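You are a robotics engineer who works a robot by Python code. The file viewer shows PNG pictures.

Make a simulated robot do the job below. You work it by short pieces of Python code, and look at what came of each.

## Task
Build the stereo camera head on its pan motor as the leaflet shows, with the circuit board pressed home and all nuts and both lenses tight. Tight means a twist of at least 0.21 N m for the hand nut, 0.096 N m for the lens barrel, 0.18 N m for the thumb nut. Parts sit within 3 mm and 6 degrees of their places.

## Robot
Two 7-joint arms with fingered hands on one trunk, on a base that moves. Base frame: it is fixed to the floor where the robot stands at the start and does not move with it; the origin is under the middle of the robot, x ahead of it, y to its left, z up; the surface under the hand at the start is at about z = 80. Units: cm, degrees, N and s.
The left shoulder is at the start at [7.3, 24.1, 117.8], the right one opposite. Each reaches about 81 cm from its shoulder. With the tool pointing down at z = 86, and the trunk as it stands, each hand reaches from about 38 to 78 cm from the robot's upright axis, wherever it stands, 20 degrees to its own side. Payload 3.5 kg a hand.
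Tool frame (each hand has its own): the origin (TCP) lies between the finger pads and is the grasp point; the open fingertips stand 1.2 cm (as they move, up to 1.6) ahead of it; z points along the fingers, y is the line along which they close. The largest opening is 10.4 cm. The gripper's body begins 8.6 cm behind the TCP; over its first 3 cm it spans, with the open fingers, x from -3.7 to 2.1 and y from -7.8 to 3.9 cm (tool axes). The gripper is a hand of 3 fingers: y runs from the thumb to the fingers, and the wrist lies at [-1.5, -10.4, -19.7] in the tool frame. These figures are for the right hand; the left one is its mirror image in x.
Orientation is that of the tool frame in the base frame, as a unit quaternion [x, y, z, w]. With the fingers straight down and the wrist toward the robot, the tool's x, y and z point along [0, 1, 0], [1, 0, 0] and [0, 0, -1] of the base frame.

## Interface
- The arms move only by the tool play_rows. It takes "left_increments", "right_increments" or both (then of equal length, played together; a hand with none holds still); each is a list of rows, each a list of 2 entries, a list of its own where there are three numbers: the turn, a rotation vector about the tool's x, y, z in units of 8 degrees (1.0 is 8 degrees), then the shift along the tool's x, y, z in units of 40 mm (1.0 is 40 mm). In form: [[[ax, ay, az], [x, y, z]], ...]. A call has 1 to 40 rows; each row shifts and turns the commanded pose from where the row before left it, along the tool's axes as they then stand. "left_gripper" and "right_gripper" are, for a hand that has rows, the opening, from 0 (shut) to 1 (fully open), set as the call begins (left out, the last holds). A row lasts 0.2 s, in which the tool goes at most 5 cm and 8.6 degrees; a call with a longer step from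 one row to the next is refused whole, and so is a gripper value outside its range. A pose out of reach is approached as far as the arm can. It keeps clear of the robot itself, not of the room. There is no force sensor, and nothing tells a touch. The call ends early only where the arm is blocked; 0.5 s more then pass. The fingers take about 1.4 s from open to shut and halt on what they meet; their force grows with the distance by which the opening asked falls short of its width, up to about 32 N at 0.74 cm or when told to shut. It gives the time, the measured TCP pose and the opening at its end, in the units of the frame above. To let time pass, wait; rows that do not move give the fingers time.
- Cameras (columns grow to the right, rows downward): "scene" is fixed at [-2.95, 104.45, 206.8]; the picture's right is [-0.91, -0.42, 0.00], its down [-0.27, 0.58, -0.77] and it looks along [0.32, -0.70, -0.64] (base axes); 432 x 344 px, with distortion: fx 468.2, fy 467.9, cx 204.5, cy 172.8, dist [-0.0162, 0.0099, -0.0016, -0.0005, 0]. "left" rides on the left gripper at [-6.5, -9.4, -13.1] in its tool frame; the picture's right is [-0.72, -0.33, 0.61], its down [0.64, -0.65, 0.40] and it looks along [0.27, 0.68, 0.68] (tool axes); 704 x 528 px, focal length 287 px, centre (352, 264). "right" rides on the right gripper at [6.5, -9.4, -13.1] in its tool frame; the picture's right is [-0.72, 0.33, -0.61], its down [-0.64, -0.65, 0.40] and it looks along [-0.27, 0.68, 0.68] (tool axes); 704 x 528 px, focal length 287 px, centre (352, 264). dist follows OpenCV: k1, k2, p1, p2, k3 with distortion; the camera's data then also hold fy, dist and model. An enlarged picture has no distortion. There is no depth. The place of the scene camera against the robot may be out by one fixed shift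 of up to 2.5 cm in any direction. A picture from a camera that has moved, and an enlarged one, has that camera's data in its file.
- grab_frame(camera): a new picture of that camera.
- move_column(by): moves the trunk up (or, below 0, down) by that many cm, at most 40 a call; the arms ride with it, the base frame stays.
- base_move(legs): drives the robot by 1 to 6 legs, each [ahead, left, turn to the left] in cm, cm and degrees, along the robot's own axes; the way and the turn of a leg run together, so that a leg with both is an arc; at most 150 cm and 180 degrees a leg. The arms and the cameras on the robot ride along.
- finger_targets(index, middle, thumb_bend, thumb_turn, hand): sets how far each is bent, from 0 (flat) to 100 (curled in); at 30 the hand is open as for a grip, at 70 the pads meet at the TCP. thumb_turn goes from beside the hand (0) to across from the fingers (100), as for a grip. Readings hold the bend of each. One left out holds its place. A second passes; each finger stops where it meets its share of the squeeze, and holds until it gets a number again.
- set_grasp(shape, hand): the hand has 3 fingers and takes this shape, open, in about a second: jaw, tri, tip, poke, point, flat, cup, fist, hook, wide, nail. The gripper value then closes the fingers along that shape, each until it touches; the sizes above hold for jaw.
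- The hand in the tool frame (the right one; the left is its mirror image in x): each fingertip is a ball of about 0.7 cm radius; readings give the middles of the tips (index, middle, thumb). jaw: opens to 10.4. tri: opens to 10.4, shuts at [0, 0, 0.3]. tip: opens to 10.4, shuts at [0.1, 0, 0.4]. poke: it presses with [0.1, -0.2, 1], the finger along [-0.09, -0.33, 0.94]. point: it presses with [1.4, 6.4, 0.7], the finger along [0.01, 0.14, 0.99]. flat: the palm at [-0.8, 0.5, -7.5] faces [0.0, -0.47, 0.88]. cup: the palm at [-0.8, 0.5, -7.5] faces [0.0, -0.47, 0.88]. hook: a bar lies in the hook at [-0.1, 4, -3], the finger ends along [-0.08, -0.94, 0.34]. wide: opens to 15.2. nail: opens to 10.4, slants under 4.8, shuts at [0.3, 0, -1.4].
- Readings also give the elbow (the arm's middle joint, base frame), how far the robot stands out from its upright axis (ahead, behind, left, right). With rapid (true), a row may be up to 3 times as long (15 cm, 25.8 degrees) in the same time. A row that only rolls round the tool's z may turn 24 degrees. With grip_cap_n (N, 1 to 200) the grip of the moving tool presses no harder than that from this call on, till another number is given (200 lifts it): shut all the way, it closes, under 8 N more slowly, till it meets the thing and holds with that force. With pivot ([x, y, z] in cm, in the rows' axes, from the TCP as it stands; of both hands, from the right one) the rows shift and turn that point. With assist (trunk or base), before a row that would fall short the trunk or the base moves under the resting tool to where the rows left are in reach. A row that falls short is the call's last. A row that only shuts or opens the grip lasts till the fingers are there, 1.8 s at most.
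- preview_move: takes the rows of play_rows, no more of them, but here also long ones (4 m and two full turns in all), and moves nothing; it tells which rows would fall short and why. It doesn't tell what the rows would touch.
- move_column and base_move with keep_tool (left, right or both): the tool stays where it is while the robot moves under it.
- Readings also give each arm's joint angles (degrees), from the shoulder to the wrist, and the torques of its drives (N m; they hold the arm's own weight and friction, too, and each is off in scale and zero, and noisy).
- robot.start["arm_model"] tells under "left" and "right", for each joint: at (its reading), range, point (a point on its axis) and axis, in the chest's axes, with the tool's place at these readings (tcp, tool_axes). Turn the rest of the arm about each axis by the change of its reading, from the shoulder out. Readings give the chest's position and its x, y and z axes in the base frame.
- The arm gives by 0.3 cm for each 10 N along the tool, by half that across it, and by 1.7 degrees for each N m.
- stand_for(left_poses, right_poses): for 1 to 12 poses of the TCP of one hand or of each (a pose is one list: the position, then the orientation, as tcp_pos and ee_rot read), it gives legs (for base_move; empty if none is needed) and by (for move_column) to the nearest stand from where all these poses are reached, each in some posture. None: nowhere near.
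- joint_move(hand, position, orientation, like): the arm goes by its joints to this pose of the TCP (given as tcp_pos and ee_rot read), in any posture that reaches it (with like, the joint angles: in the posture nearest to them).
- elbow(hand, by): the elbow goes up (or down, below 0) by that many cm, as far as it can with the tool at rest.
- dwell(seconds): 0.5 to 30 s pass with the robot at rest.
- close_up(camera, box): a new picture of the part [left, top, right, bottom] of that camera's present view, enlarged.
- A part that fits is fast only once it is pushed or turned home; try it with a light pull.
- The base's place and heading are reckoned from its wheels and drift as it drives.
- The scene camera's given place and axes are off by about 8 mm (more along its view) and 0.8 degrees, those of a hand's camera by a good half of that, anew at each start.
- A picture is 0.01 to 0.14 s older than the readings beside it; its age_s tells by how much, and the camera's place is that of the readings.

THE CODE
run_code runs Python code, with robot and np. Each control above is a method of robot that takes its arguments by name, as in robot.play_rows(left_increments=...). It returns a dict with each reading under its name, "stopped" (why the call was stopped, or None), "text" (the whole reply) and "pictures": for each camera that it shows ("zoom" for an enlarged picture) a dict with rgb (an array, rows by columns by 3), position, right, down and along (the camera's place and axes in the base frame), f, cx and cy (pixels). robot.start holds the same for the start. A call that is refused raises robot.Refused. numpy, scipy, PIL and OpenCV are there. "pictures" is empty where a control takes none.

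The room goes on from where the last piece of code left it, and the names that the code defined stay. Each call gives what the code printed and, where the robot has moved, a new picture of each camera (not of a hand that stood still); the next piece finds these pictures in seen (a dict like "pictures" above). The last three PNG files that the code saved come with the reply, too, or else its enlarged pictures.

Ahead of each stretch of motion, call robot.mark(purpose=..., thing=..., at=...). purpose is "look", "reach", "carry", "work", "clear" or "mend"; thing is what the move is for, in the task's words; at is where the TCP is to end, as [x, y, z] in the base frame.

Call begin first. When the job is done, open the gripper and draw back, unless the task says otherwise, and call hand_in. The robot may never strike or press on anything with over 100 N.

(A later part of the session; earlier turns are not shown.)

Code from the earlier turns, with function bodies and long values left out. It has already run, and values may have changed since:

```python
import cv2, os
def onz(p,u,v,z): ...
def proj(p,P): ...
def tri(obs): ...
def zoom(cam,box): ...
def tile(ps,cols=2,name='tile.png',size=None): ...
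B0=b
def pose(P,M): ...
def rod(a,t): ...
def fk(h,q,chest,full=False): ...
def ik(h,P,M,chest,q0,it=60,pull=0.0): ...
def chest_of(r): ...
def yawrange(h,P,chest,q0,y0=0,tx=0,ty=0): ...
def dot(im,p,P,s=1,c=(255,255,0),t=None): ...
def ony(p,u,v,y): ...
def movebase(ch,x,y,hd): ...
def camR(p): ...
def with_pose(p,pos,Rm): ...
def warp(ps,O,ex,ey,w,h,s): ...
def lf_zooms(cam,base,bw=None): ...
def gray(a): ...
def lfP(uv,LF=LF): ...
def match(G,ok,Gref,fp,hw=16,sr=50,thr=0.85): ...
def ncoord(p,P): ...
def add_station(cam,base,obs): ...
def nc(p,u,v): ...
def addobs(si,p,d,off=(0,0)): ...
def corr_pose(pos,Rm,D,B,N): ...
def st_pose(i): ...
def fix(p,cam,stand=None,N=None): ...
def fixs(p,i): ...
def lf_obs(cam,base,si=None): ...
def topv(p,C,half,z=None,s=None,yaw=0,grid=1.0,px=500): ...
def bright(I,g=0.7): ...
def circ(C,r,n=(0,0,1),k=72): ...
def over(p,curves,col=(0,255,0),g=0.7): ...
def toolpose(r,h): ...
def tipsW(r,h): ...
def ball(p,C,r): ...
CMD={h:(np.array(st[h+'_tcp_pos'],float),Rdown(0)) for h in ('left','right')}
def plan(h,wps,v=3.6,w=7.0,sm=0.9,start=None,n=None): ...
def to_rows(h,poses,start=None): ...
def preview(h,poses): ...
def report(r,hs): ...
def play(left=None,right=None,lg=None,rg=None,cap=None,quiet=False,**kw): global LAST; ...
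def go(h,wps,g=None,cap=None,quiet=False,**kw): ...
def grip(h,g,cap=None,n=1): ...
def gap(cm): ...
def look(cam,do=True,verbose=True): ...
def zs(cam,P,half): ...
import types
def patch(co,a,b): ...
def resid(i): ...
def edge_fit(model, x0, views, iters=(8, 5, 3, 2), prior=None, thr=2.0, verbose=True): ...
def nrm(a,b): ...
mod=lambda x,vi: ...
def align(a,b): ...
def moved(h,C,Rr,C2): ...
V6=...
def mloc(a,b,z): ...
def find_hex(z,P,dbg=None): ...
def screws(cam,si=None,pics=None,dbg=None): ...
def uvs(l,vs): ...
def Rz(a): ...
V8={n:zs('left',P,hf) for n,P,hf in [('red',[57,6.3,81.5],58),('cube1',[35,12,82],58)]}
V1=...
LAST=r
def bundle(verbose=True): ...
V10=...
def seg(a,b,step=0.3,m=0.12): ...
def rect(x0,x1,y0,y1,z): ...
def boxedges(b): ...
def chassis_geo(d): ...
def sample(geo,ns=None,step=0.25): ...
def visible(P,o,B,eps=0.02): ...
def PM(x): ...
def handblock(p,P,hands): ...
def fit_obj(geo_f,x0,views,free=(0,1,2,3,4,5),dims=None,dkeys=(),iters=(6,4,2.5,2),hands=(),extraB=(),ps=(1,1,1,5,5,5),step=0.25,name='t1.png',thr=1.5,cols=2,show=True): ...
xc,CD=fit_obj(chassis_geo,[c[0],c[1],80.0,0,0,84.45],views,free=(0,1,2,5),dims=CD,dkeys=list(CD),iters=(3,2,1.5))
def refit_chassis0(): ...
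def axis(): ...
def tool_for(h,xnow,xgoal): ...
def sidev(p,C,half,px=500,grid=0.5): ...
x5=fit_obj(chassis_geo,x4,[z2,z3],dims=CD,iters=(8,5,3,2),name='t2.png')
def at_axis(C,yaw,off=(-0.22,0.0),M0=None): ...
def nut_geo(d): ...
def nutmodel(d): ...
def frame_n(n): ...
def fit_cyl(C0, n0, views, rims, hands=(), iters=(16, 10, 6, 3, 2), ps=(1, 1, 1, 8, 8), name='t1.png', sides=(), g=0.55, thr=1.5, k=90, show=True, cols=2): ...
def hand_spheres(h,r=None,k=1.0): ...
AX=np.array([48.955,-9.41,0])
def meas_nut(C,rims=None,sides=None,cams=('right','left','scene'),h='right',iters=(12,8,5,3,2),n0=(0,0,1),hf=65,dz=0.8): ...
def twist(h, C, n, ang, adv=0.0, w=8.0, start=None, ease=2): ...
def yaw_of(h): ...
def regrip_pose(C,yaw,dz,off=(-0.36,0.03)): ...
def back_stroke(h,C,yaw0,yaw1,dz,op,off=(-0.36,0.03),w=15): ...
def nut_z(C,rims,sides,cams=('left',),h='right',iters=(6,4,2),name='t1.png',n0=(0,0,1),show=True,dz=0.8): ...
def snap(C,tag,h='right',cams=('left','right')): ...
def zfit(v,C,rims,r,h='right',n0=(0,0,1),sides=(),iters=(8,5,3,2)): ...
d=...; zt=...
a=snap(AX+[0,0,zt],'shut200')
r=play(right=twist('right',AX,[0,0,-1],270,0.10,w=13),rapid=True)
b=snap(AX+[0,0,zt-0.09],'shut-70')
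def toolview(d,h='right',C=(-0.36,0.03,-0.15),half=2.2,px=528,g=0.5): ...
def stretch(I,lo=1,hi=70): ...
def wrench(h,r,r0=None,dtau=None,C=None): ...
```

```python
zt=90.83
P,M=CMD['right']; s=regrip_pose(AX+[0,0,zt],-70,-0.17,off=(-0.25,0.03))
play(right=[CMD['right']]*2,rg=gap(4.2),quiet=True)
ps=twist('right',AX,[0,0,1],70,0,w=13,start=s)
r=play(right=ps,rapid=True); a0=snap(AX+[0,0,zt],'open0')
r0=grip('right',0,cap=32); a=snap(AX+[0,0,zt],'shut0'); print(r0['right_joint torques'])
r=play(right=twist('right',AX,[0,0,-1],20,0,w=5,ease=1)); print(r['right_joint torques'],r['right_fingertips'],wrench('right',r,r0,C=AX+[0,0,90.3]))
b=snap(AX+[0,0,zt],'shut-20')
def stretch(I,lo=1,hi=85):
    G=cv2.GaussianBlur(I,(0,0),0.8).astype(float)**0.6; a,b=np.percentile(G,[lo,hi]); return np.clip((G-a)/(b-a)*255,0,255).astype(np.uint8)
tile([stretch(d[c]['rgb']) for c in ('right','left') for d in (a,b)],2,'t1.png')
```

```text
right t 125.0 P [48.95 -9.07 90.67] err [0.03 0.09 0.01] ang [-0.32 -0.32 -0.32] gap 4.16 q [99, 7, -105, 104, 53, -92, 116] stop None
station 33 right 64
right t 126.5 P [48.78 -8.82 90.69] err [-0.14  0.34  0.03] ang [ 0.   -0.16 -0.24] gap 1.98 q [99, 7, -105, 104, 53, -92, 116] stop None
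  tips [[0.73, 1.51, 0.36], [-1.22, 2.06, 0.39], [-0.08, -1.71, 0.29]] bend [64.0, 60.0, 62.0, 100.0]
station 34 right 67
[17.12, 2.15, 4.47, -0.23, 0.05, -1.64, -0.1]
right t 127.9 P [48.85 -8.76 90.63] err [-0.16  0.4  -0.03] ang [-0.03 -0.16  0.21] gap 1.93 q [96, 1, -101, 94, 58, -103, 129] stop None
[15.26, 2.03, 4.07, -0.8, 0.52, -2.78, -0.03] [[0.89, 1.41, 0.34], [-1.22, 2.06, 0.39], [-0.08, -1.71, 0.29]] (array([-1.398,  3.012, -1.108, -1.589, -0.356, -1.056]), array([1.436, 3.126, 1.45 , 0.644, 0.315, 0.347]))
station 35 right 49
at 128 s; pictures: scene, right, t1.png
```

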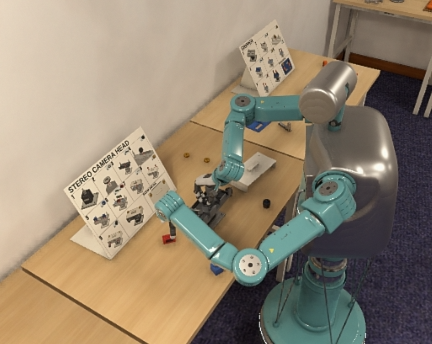

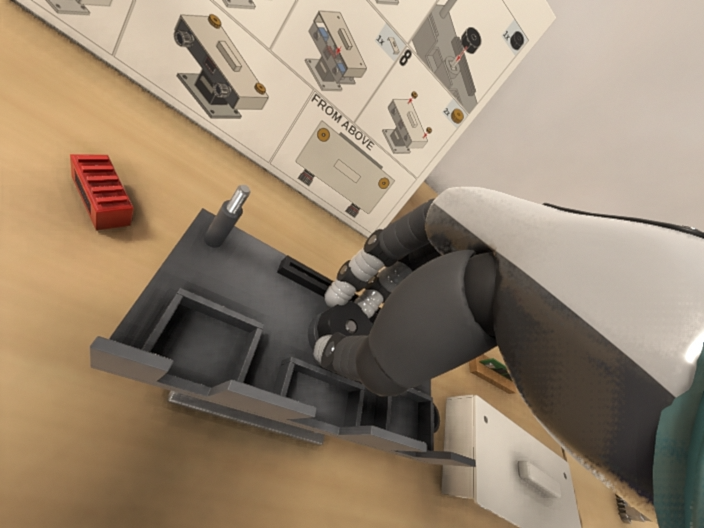

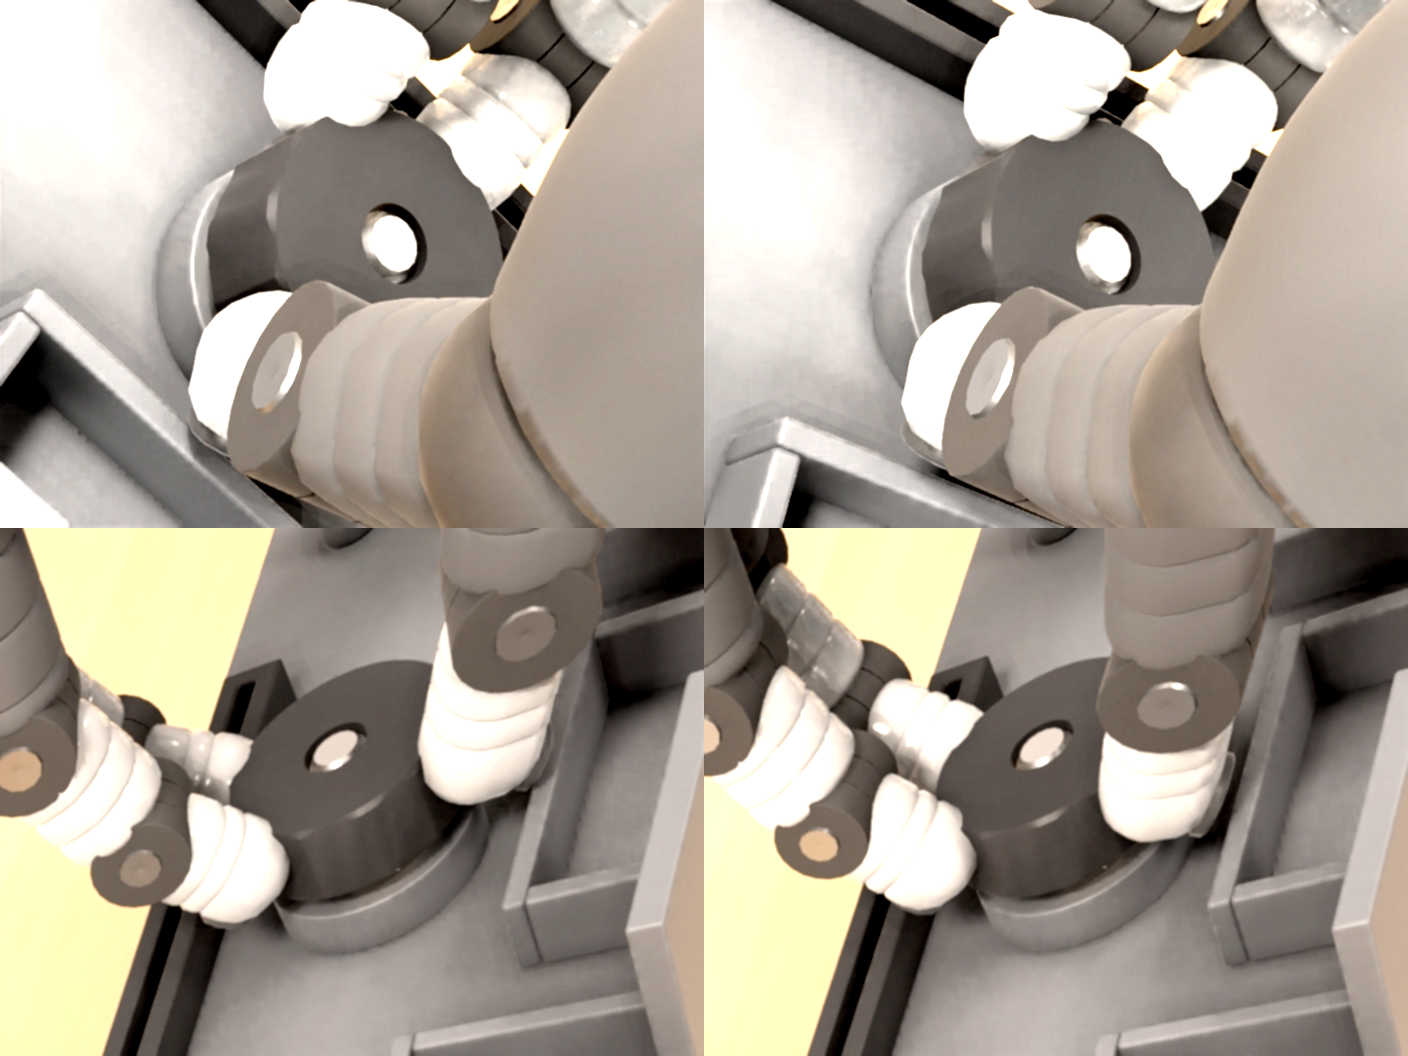

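```python
def unwrap(v,C,r,h0,h1,n=(0,0,1),ref=(1,0,0),a0=None,span=200,ppd=4,nh=60):
    n=np.array(n,float); e1=np.array(ref,float); e1-=n*(e1@n); e1/=np.linalg.norm(e1); e2=np.cross(n,e1); o=v['position']-C
    if a0 is None: a0=np.degrees(np.arctan2(o@e2,o@e1))
    A,Hh=np.meshgrid(np.radians(a0+np.linspace(-span/2,span/2,span*ppd)),np.linspace(h0,h1,nh))
    P=C+r*(np.cos(A)[...,None]*e1+np.sin(A)[...,None]*e2)+Hh[...,None]*n
    m=proj(v,P).astype(np.float32)-0.5; return cv2.remap(v['rgb'],m[...,0],m[...,1],cv2.INTER_CUBIC)
r1=r
r=play(right=twist('right',AX,[0,0,-1],20,0,w=5,ease=1)); print(r['right_joint torques'],r['right_fingertips'])
b2=snap(AX+[0,0,zt],'shut-40')
def strip(I,ppd=4):
    G=cv2.GaussianBlur(I,(0,0),1).astype(float); J=np.clip((G-15)/(95-15),0,1)**0.7*255; J=J.astype(np.uint8)
    for x in range(0,J.shape[1],10*ppd): J[:5,x]=(0,255,0)
    return J
tile([strip(unwrap(d['left'],AX+[0,0,zt],1.53,0.15,-1.4,nh=120,span=170,ppd=6),6) for d in (a0,a,b,b2)],1,'t1.png')
tile([stretch(d['right']['rgb']) for d in (b,b2)],2,'t2.png')
```

```text
right t 129.3 P [49.87 -9.18 90.68] err [0.78 0.02 0.02] ang [-0.17 -0.71 -0.46] gap 1.22 q [94, -4, -100, 83, 64, -110, 141] stop None
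[12.13, -5.27, 5.83, 5.29, 2.46, -0.35, -0.36] [[0.73, 0.85, 0.22], [-1.08, 1.49, 0.31], [1.24, 0.45, -0.61]]
station 36 right 32
at 129 s; pictures: scene, right, t1.png, t2.png
```

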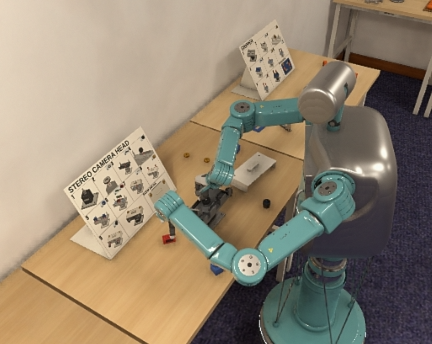

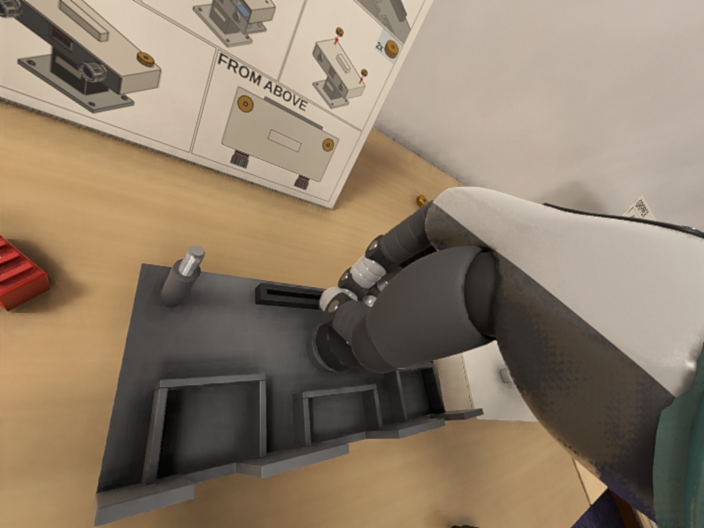

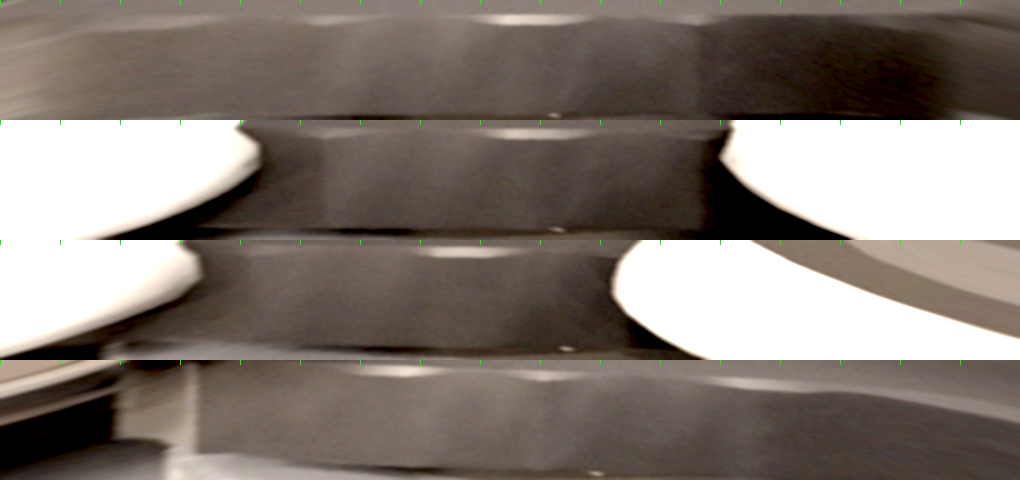

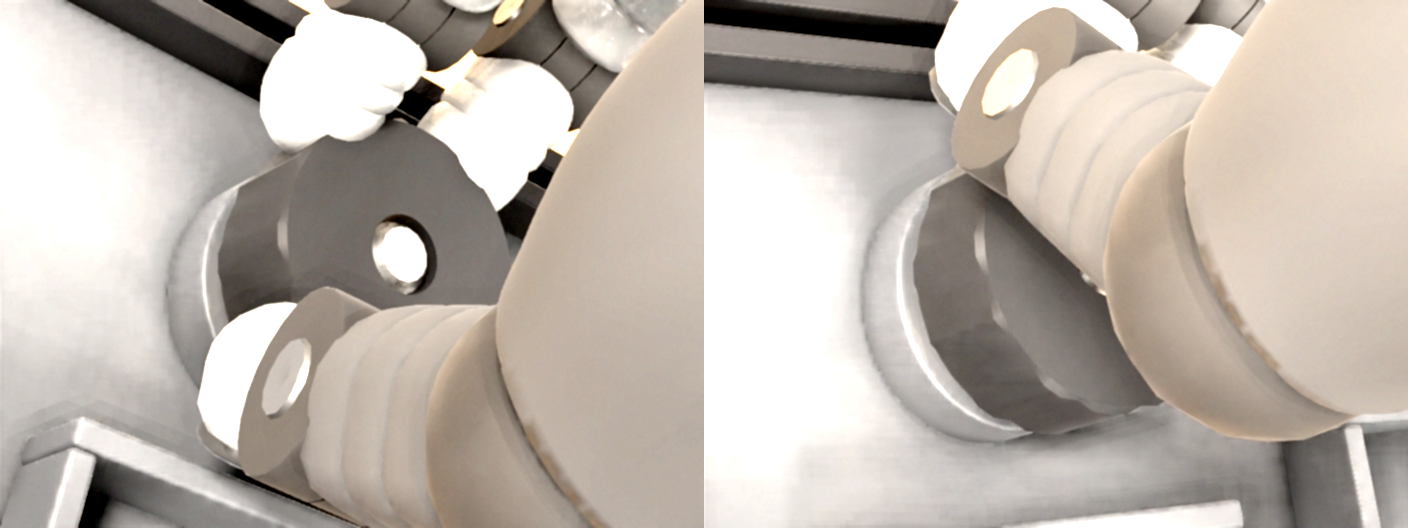

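```python
robot.mark(purpose='mend',thing='hand nut',at=[48.95,-9.4,90.75])
P,M=CMD['right']
r=play(right=[(P+[0,0,0.1],M)]*3,rg=gap(4.3)); print(r['right_fingertips'],r['right_joint torques'])
s=regrip_pose(AX+[0,0,zt],-40,-0.1,off=(-0.1,0.03))
r=play(right=twist('right',AX,[0,0,1],45,0,w=8,start=s))
c0=snap(AX+[0,0,zt],'open5')
z2=zs('left',x5[:3]+[0,2,0],130); z3=zs('right',x5[:3]+[0,3,1],230)
x6=fit_obj(chassis_geo,x5,[z2,z3],dims=CD,iters=(8,5,3,2),name='t2.png',hands=hand_spheres('right')+[(AX+[0,0,90],1.8)])
print(zfit(c0['left'],AX+[0,0,90.8],[(0,1.5,'all'),(0,0.43,'all')],c0['r']))
tile([strip(unwrap(d['left'],AX+[0,0,zt],1.53,0.15,-1.4,nh=120,span=170,ppd=6),6) for d in (a0,b,b2,c0)],1,'t1.png')
```

```text
right t 130.5 P [48.89 -9.1  90.72] err [-0.2   0.1  -0.04] ang [-0.06 -0.15 -0.2 ] gap 4.59 q [94, -4, -99, 84, 64, -111, 142] stop None
[[0.57, 2.87, 0.41], [-1.15, 2.79, 0.37], [-0.11, -3.05, 0.22]] [17.79, 0.05, 5.13, -0.25, -0.31, -0.46, -0.05]
right t 132.5 P [48.76 -9.19 90.75] err [-0.16  0.12  0.02] ang [-0.07 -0.25 -0.38] gap 4.48 q [101, 8, -106, 106, 52, -88, 114] stop None
station 37 right 71
pose [48.95 -9.43 87.69  0.03 -0.1  -6.56] {}
cyl [48.955 -9.41  90.8  ] n [-0.  0.  1.] tilt 0.0
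[48.955 -9.41  90.8  ]
at 132 s; pictures: scene, right, t2.png, t1.png
```

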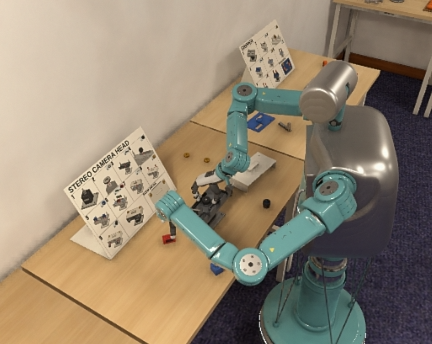

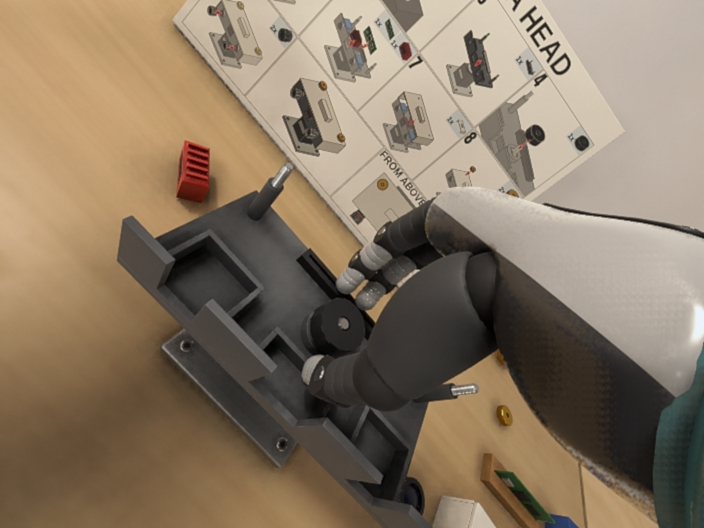

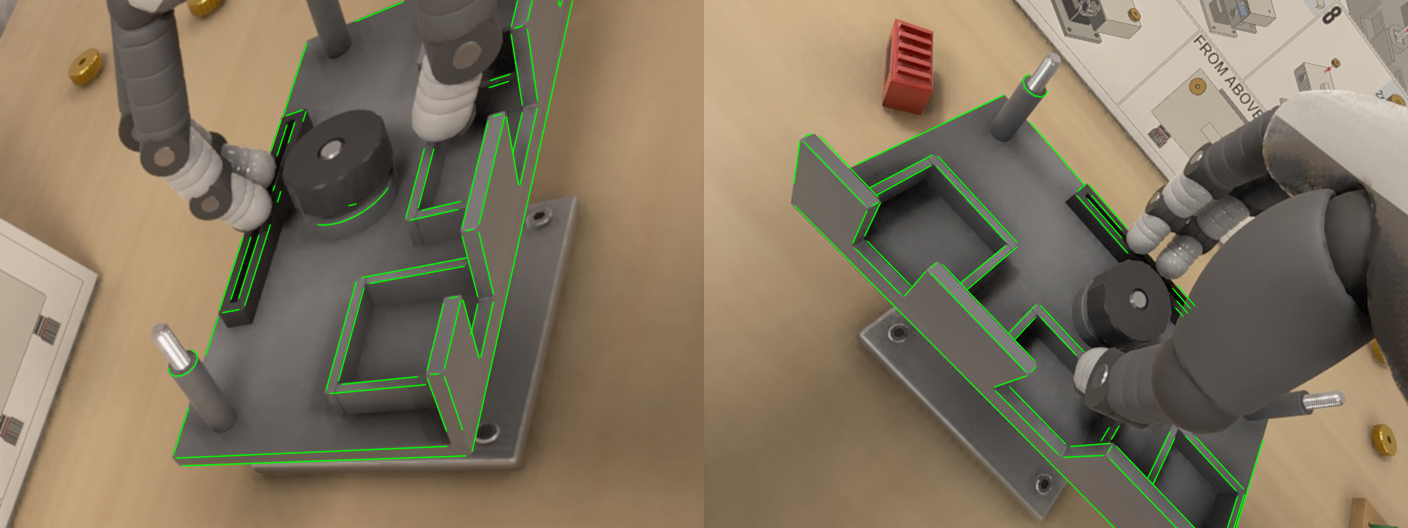

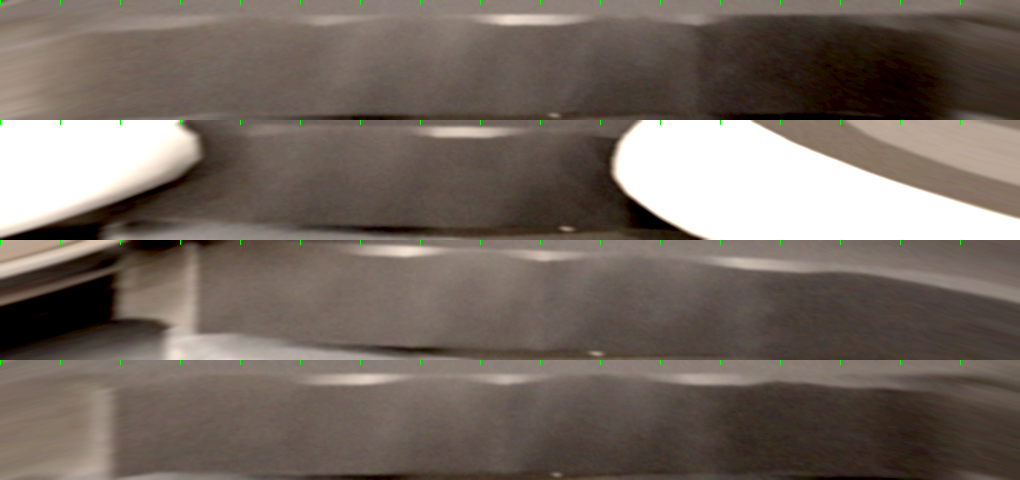

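```python
robot.mark(purpose='work',thing='hand nut',at=[48.95,-9.4,90.7])
# the readings show a steady offset of the aim; take it out
P,M=CMD['right']; Pm,Mm=toolpose(LAST,'right'); print(Mm.T@(AX+[0,0,90.8]-Pm))
r0=grip('right',0,cap=24); a=snap(AX+[0,0,zt],'shut5'); print(r0['right_joint torques'])
r=play(right=twist('right',AX,[0,0,-1],25,0,w=5,ease=1)); print(r['right_joint torques'],r['right_fingertips'])
b=snap(AX+[0,0,zt],'shut-20')
tile([strip(unwrap(d['left'],AX+[0,0,zt],1.53,0.15,-1.4,nh=120,span=170,ppd=6),6) for d in (c0,a,b)],1,'t1.png')
tile([stretch(d['right']['rgb']) for d in (a,b)],2,'t2.png')
```

```text
[-0.235  0.177 -0.049]
right t 134.2 P [48.79 -9.21 90.72] err [-0.13  0.1  -0.01] ang [ 0.01 -0.32 -0.54] gap 2.59 q [100, 8, -106, 106, 52, -88, 114] stop None
  tips [[0.8, 1.93, 0.44], [-1.06, 1.91, 0.43], [0.03, -2.0, 0.15]] bend [61.0, 61.0, 60.0, 100.0]
station 38 right 71
[17.28, -0.22, 5.53, 0.02, -0.24, -0.11, 0.0]
right t 135.8 P [48.98 -9.1  90.86] err [0.02 0.21 0.13] ang [ 0.36 -0.31  0.05] gap 2.2 q [97, 1, -102, 95, 58, -102, 130] stop None
[15.26, 0.52, 4.74, 0.38, 0.51, -1.57, -0.03] [[0.7, 1.76, 0.27], [-1.13, 2.1, 0.39], [-0.48, -1.89, 0.25]]
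station 39 right 49
at 136 s; pictures: scene, right, t1.png, t2.png
```

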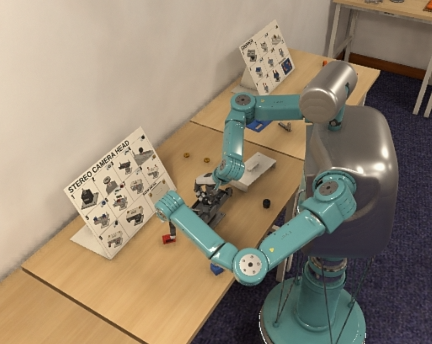

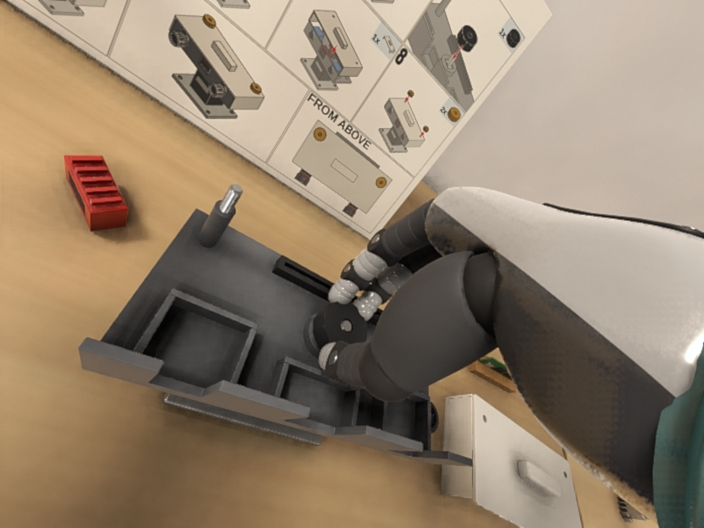

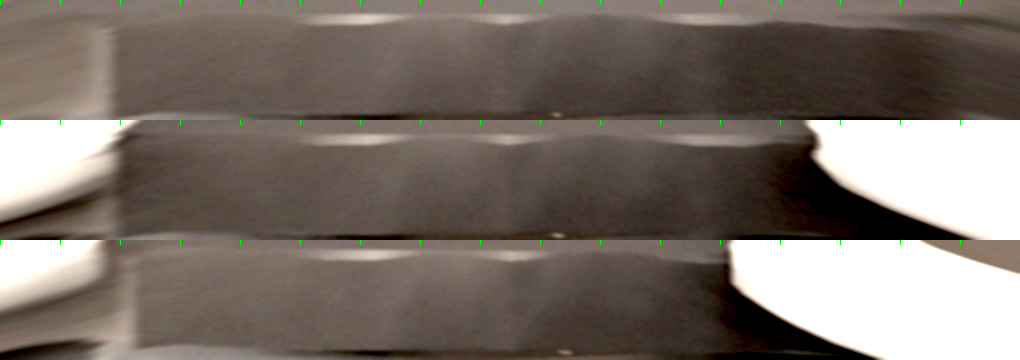

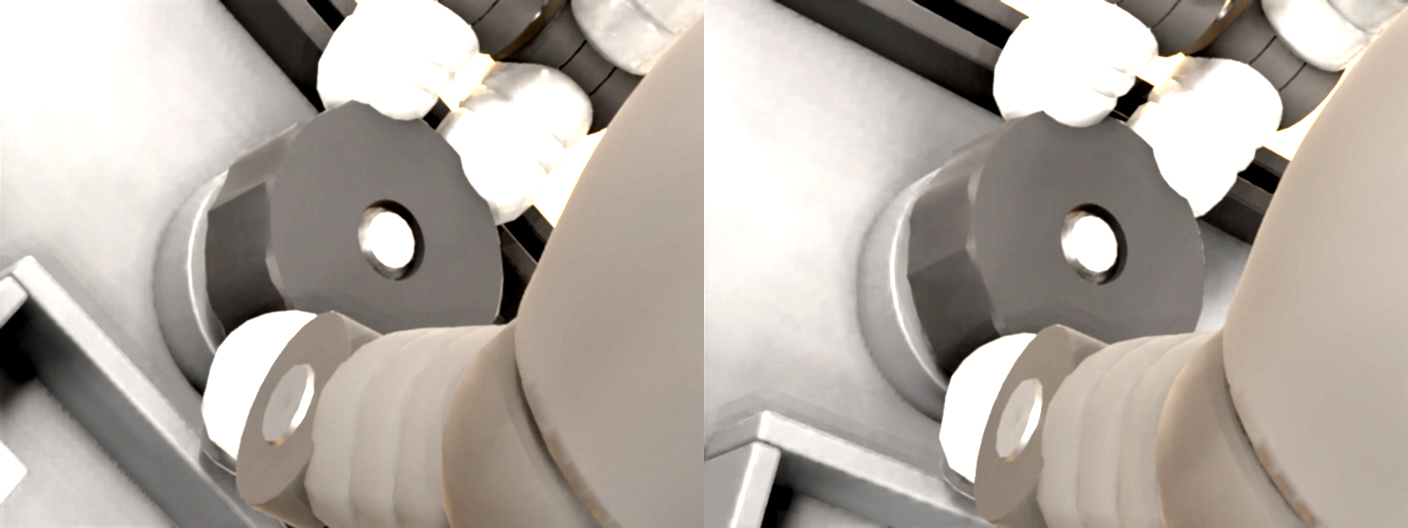

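```python
robot.mark(purpose='clear',thing='hand nut',at=[48.9,-9.3,91])
P,M=CMD['right']
r=play(right=[(P,M)]*2,rg=gap(4.4))
bundle(False)
def cube_geo(d):
    a,b,h=d['a'],d['b'],d['h']; bx=(-a,a,-b,b,0,h)
    return boxedges(bx),[((0,0,h),d['r1'],(0,0,1)),((0,0,h+d['h1']),d['r1'],(0,0,1)),((0,0,h+d['h2']),d['r2'],(0,0,1))],[bx,(-.72,.72,-.72,.72,0,h+d['h1']-.02),(-.6,.6,-.6,.6,0,h+d['h2']-.02)]
v2a=fixs(V10['cube2'],10); v2b=fixs(B0[1],2); v1a=fixs(B0[0],2); v1b=fixs(V8['cube1'],8)
X_,e=tri([(v2a,462,841-528),(v2b,645-432,124)]); print('top',X_,e)
for nm,l in dict(c1=[(447,716-528),(587-432,168)],c2=[(537,833-528),(698-432,138)],c3=[(426,966-528),None]).items(): pass
tile([topv(v2a,[54,-52,83.0],3.5),topv(v2b,[54,-52,83.0],3.5),topv(v1a,[35,11.5,83.0],3.5),topv(v1b,[35,11.5,83.0],3.5)],2,'t1.png')
```

```text
right t 137.4 P [48.89 -9.26 90.68] err [-0.07  0.05 -0.05] ang [ 0.23 -0.12 -0.36] gap 4.52 q [97, 1, -102, 95, 59, -102, 130] stop None
top [ 54.566 -53.82   84.403] [array([-0.3,  0.6]), array([-0.3, -0. ])]
at 137 s; pictures: scene, right, t1.png
```

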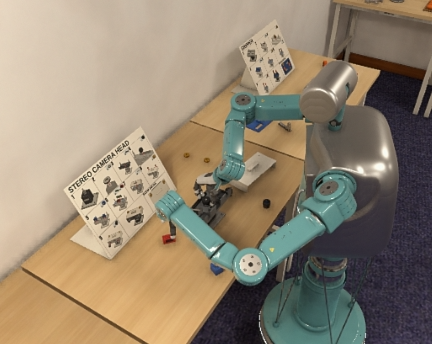

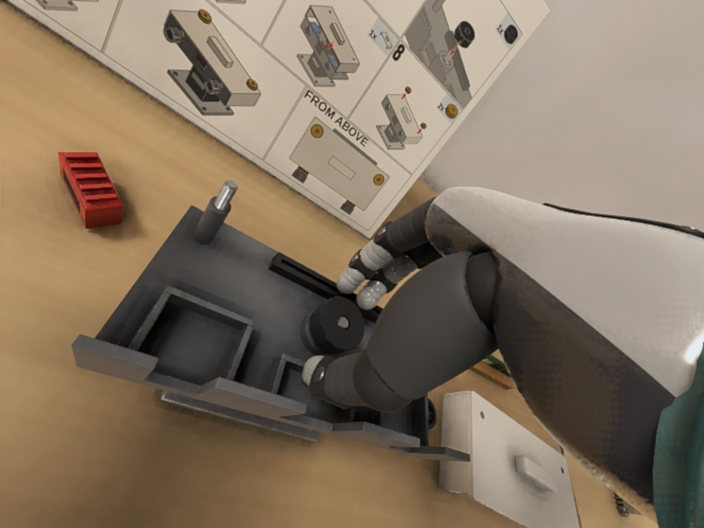

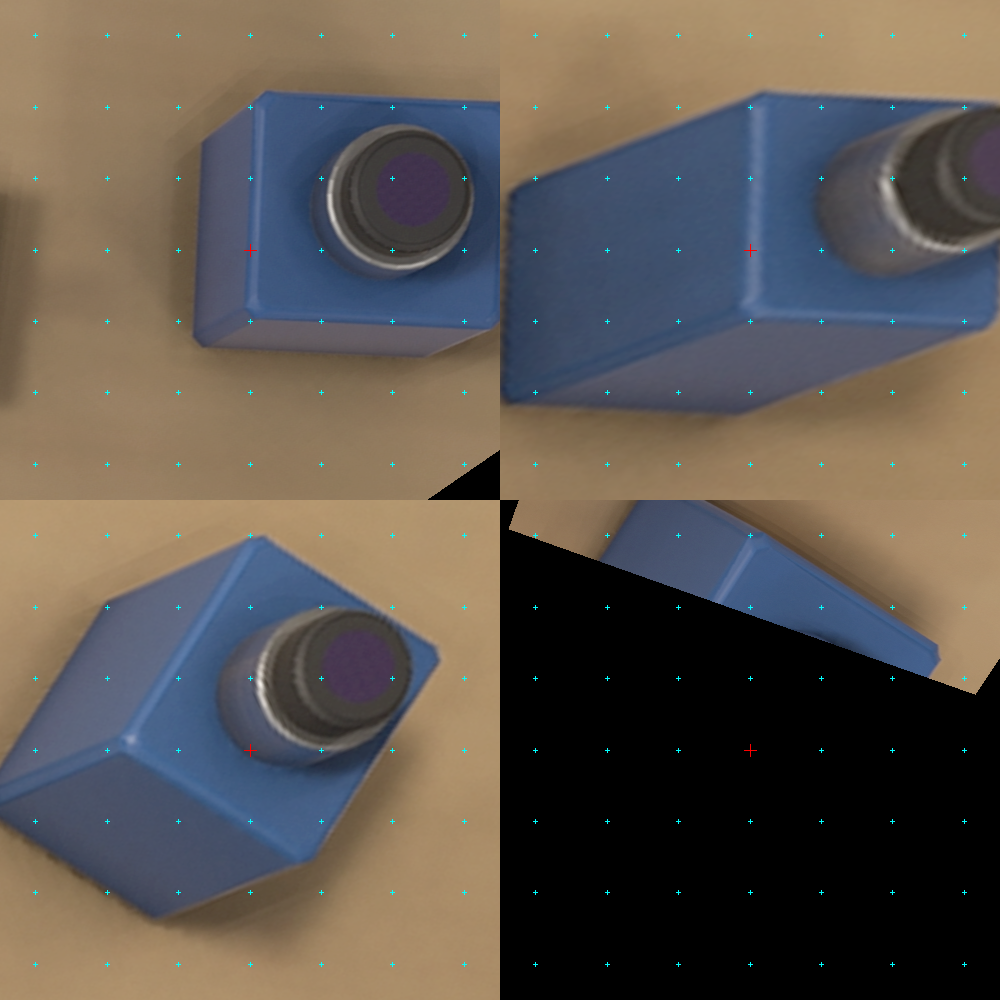

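```python
def cube_geo(d):
    # frame: z along the mount, y along the width; silhouette edges of the rounded box are taken as sharp
    a,b,h=d['a'],d['b'],d['h']; bx=(-a,a,-b,b,0,h)
    return boxedges(bx),[((0,0,h),d['r1'],(0,0,1)),((0,0,h+d['h1']),d['r1'],(0,0,1)),((0,0,h+d['h2']),d['r2'],(0,0,1))],[bx,(-.72,.72,-.72,.72,0,h+d['h1']-.02),(-.6,.6,-.6,.6,0,h+d['h2']-.02)]
KD=dict(a=1.57,b=1.77,h=2.95,r1=0.98,h1=0.75,r2=0.82,h2=1.35)
xk2,KD=fit_obj(cube_geo,[54.6,-53.8,80.05,0,0,-2.3],[v2a,v2b],free=(0,1,5),dims=KD,dkeys=list(KD),iters=(6,4,2.5),name='t1.png',step=0.12)
v1c=zs('scene',[35,11,82],18); v1d=zs('left',[36,11,82],58)
xk1=fit_obj(cube_geo,[35.65,11.05,80.05,0,0,56.6],[v1a,v1b,v1d],free=(0,1,5),dims=KD,iters=(10,6,4,2.5),name='t2.png',step=0.12)
va=fixs(V1['cover'],1); vb=fixs(V10['cover'],10); vc=fixs(V6['cover'],6); vd=zs('scene',[42,-41,84],36)
tile([va,vb,vc,cv2.resize(vd['rgb'],None,fx=1.5,fy=1.5)],2,'t3.png')
```

```text
pose [ 54.57 -53.82  80.05   0.     0.    -1.5 ] {'a': 1.58, 'b': 1.75, 'h': 2.94, 'r1': 0.99, 'h1': 0.86, 'r2': 0.82, 'h2': 1.3}
pose [35.69 11.04 80.05  0.    0.   58.83] {}
at 137 s; pictures: t1.png, t2.png, t3.png
```

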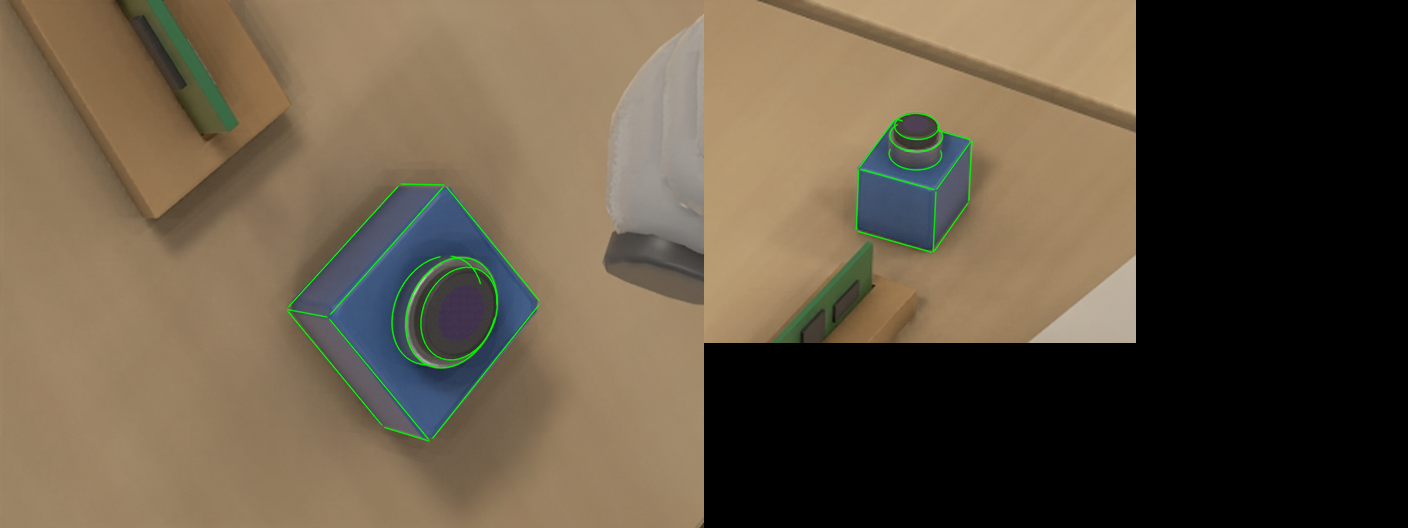

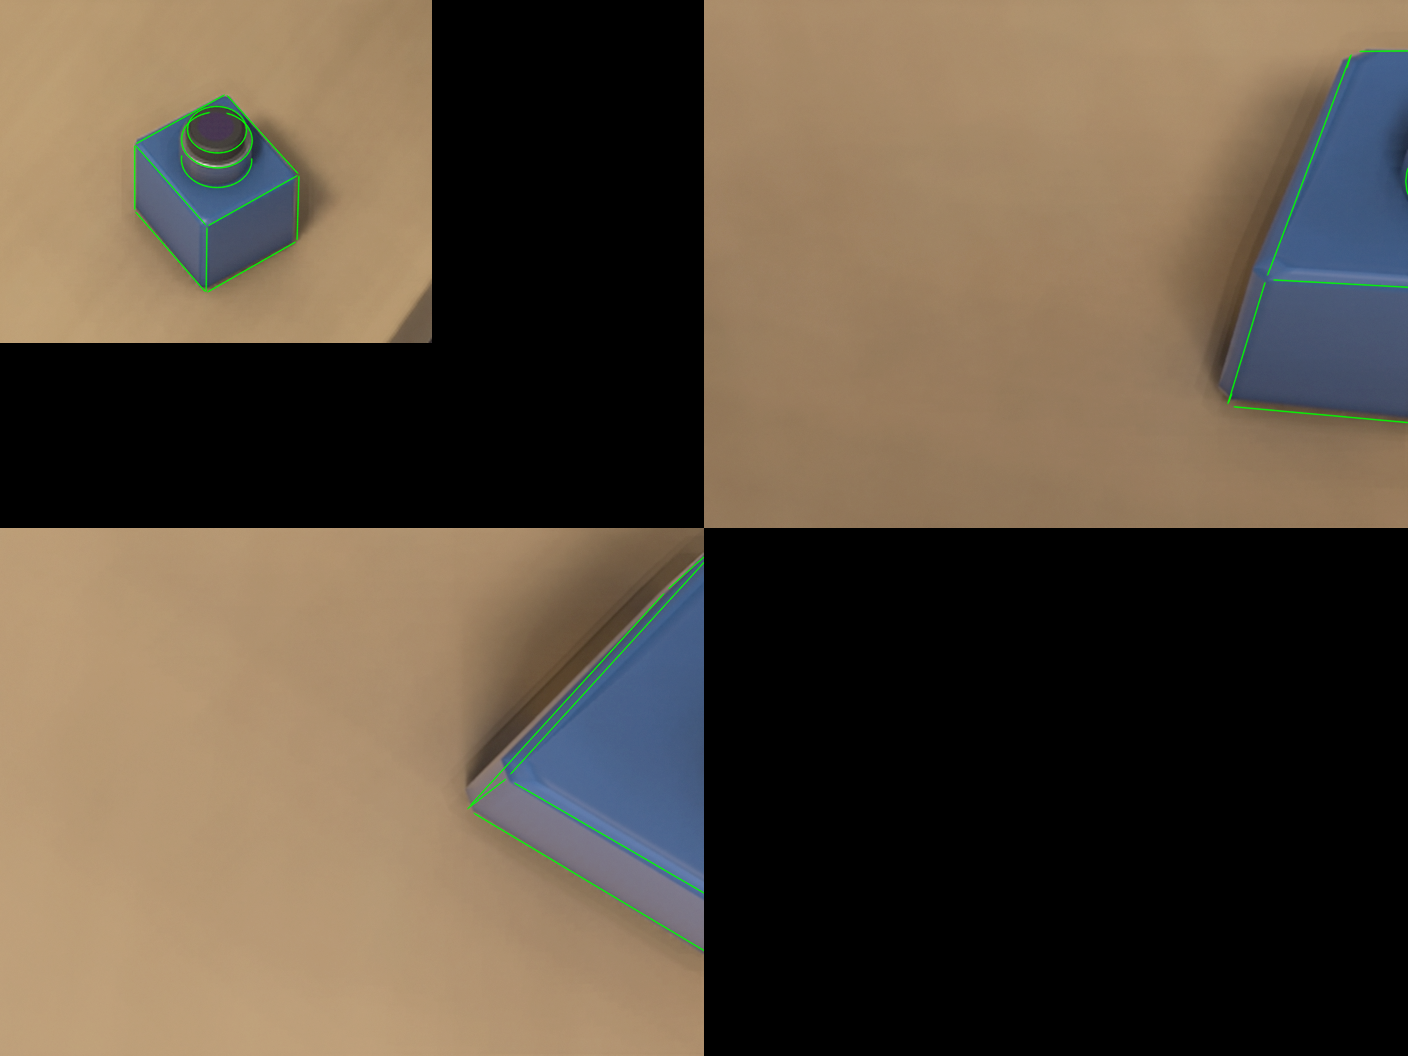

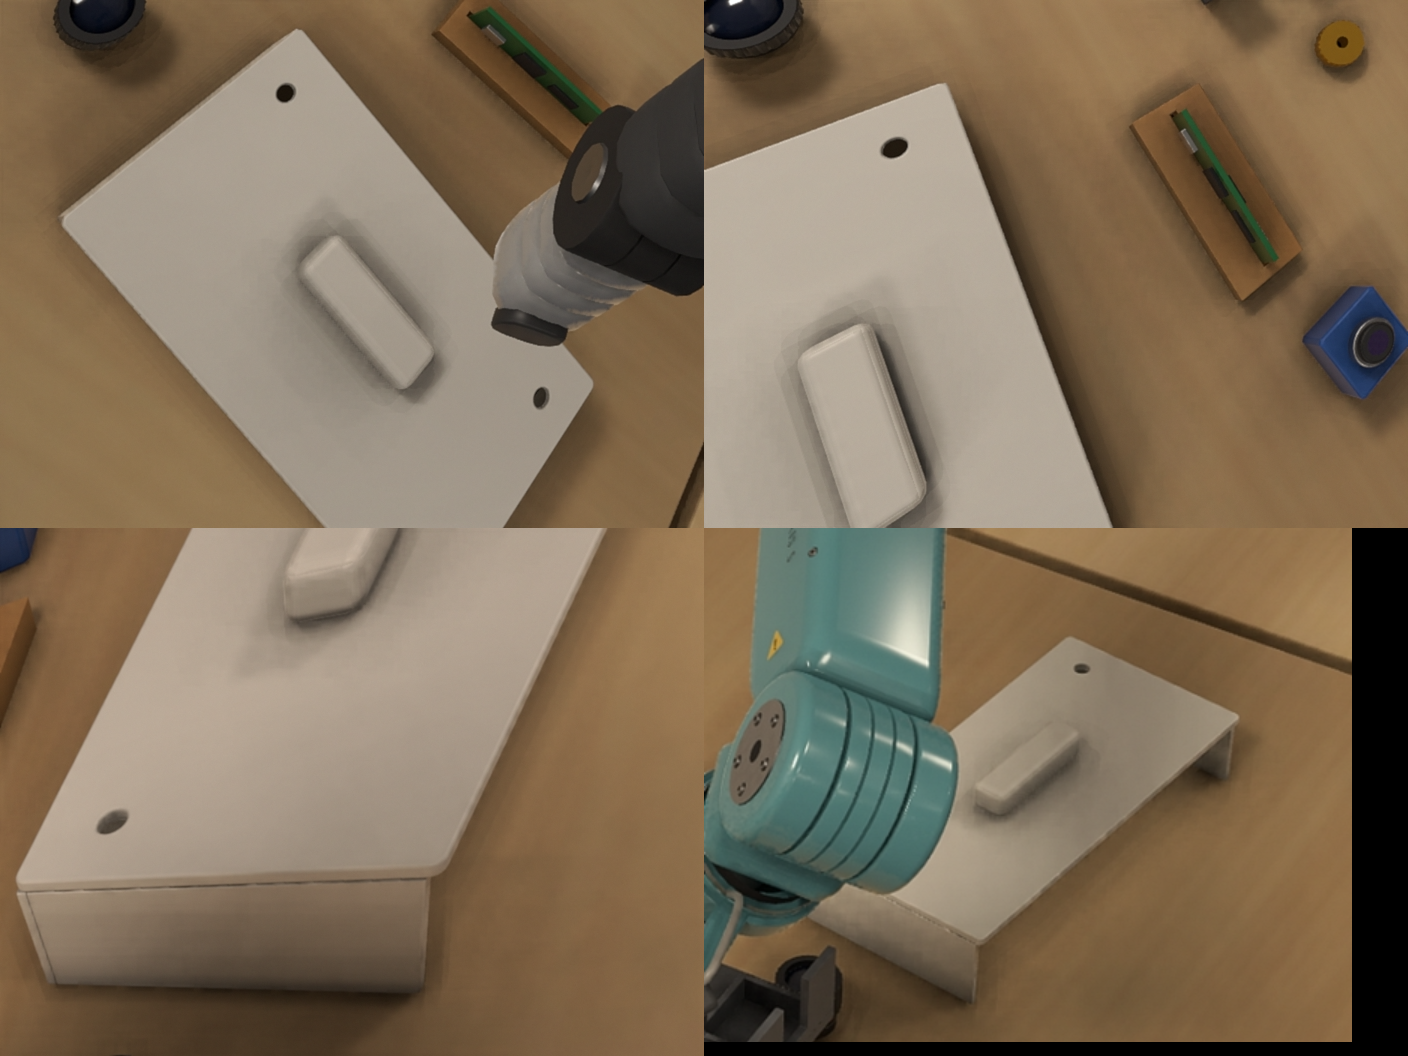

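```python
def chbox(x0,x1,y0,y1,z0,z1,c):
    S=rect(x0+c,x1-c,y0+c,y1-c,z0)+rect(x0+c,x1-c,y0+c,y1-c,z1)
    for x in (x0,x1): S+=[((x,p[0],p[1]),(x,q[0],q[1])) for p,q in rect(y0+c,y1-c,z0+c,z1-c,0)]
    for y in (y0,y1): S+=[((p[0],y,p[1]),(q[0],y,q[1])) for p,q in rect(x0+c,x1-c,z0+c,z1-c,0)]
    e=c/2
    return S,[(x0,x1,y0+c,y1-c,z0+c,z1-c),(x0+c,x1-c,y0,y1,z0+c,z1-c),(x0+c,x1-c,y0+c,y1-c,z0,z1),(x0+e,x1-e,y0+e,y1-e,z0+e,z1-e)]
def cube_geo(d):
    a,b,h=d['a'],d['b'],d['h']; S,B=chbox(-a,a,-b,b,0,h,d['c'])
    return S,[((0,0,h),d['r1'],(0,0,1)),((0,0,h+d['h1']),d['r1'],(0,0,1)),((0,0,h+d['h2']),d['r2'],(0,0,1)),((0,0,h+d['h2']),d['r3'],(0,0,1))],B+[(-.85,.85,-.5,.5,0,h+d['h1']-.02),(-.5,.5,-.85,.85,0,h+d['h1']-.02),(-.72,.72,-.72,.72,0,h+d['h1']-.02),(-.6,.6,-.6,.6,0,h+d['h2']-.02)]
KD=dict(a=1.6,b=1.8,h=3.0,c=0.15,r1=0.99,h1=0.75,r2=0.75,h2=1.35,r3=0.5)
xk2,KD=fit_obj(cube_geo,xk2,[v2a,v2b],free=(0,1,5),dims=KD,dkeys=list(KD),iters=(3,2,1.5),name='t1.png',step=0.12)
xk1=fit_obj(cube_geo,[35.75,11.05,80.05,0,0,57.5],[v1a,v1b,v1d],free=(0,1,5),dims=KD,iters=(8,5,3,2),show=False,step=0.12)
hL,e=tri([(va,285,92),(vb,190,147),(vc,112,293)]); hR,e2=tri([(va,541,398),(vd,377/1.5,140/1.5)]); print(hL,e,hR,e2,np.linalg.norm(hL-hR))
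d=hL-hR; yv=np.degrees(np.arctan2(d[1],d[0]))-90; ov=(hL+hR)/2-Rz(yv)@[2.4,0,0]; print(ov,yv)
def cover_geo(d):
    g=types.SimpleNamespace(**d); S=[((x,-g.L+.4,z),(x,g.L-.4,z)) for x in (g.xf,g.xr) for z in (0,)]+[((g.xf,-g.L+.4,-g.t),(g.xf,g.L-.4,-g.t))]
    B=[(g.xf,g.xr,-g.L,g.L,-g.t,0),(g.xr-.3,g.xr,-g.L,g.L,-g.H,0)]
    for s in (1,-1):
        S+=[((g.xf+.4,s*g.L,0),(g.xr-.4,s*g.L,0)),((g.xs,s*g.L,-g.H),(g.xr-.1,s*g.L,-g.H)),((g.xs,s*g.L,-g.H),(g.xs,s*g.L,-g.t)),((g.xs,s*(g.L-.3),-g.H),(g.xs,s*(g.L-.3),-g.t)),((g.xr,s*g.L,-g.H),(g.xr,s*g.L,-g.t))]; B.append((g.xs,g.xr,*sorted((s*g.L,s*(g.L-.3))),-g.H,0))
    S+=[((g.xr,-g.L,-g.H),(g.xr,g.L,-g.H))]
    S2,B2=chbox(g.hx-g.hw,g.hx+g.hw,-g.hl,g.hl,-0.25,g.hh,0.22)
    S+=[s_ for s_ in S2 if min(s_[0][2],s_[1][2])>0.5]
    return S,[((2.4,s*g.oy,0),g.hr,(0,0,1)) for s in (1,-1)],B+B2
for nm,(v,u,w_,z) in dict(FL=(va,61,218,0),RL=(va,298,28,0),RR=(va,594,383,0),h1=(va,298,268,1.1),h2=(va,336,235,1.1),h3=(va,434,354,1.1),h4=(va,403,391,1.1)).items(): print(nm,(Rz(-yv)@(onz(v,u,w_,ov[2]+z)-ov)).round(2))
```

```text
pose [ 54.57 -53.82  80.05   0.     0.    -2.12] {'a': 1.59, 'b': 1.78, 'h': 3.0, 'c': 0.09, 'r1': 1.0, 'h1': 0.78, 'r2': 0.76, 'h2': 1.32, 'r3': 0.5}
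pose [35.73 11.02 80.05  0.    0.   57.17] {}
[ 47.004 -33.508  84.112] [array([0.1, 0.1]), array([-0.2, -0. ]), array([-0.2,  0.2])] [ 42.367 -50.08   84.14 ] [array([ 0.1, -0.5]), array([0.2, 0. ])] 17.208933397010142
[ 42.374 -41.147  84.126] -15.628600937579918
FL [-5.38 10.37  0.  ]
RL [ 4.31 10.36  0.  ]
RR [  4.34 -10.33   0.  ]
h1 [-1.32  3.21  1.1 ]
h2 [0.3  3.05 1.1 ]
h3 [ 0.23 -3.22  1.1 ]
h4 [-1.32 -3.17  1.1 ]
at 137 s; pictures: t1.png
```

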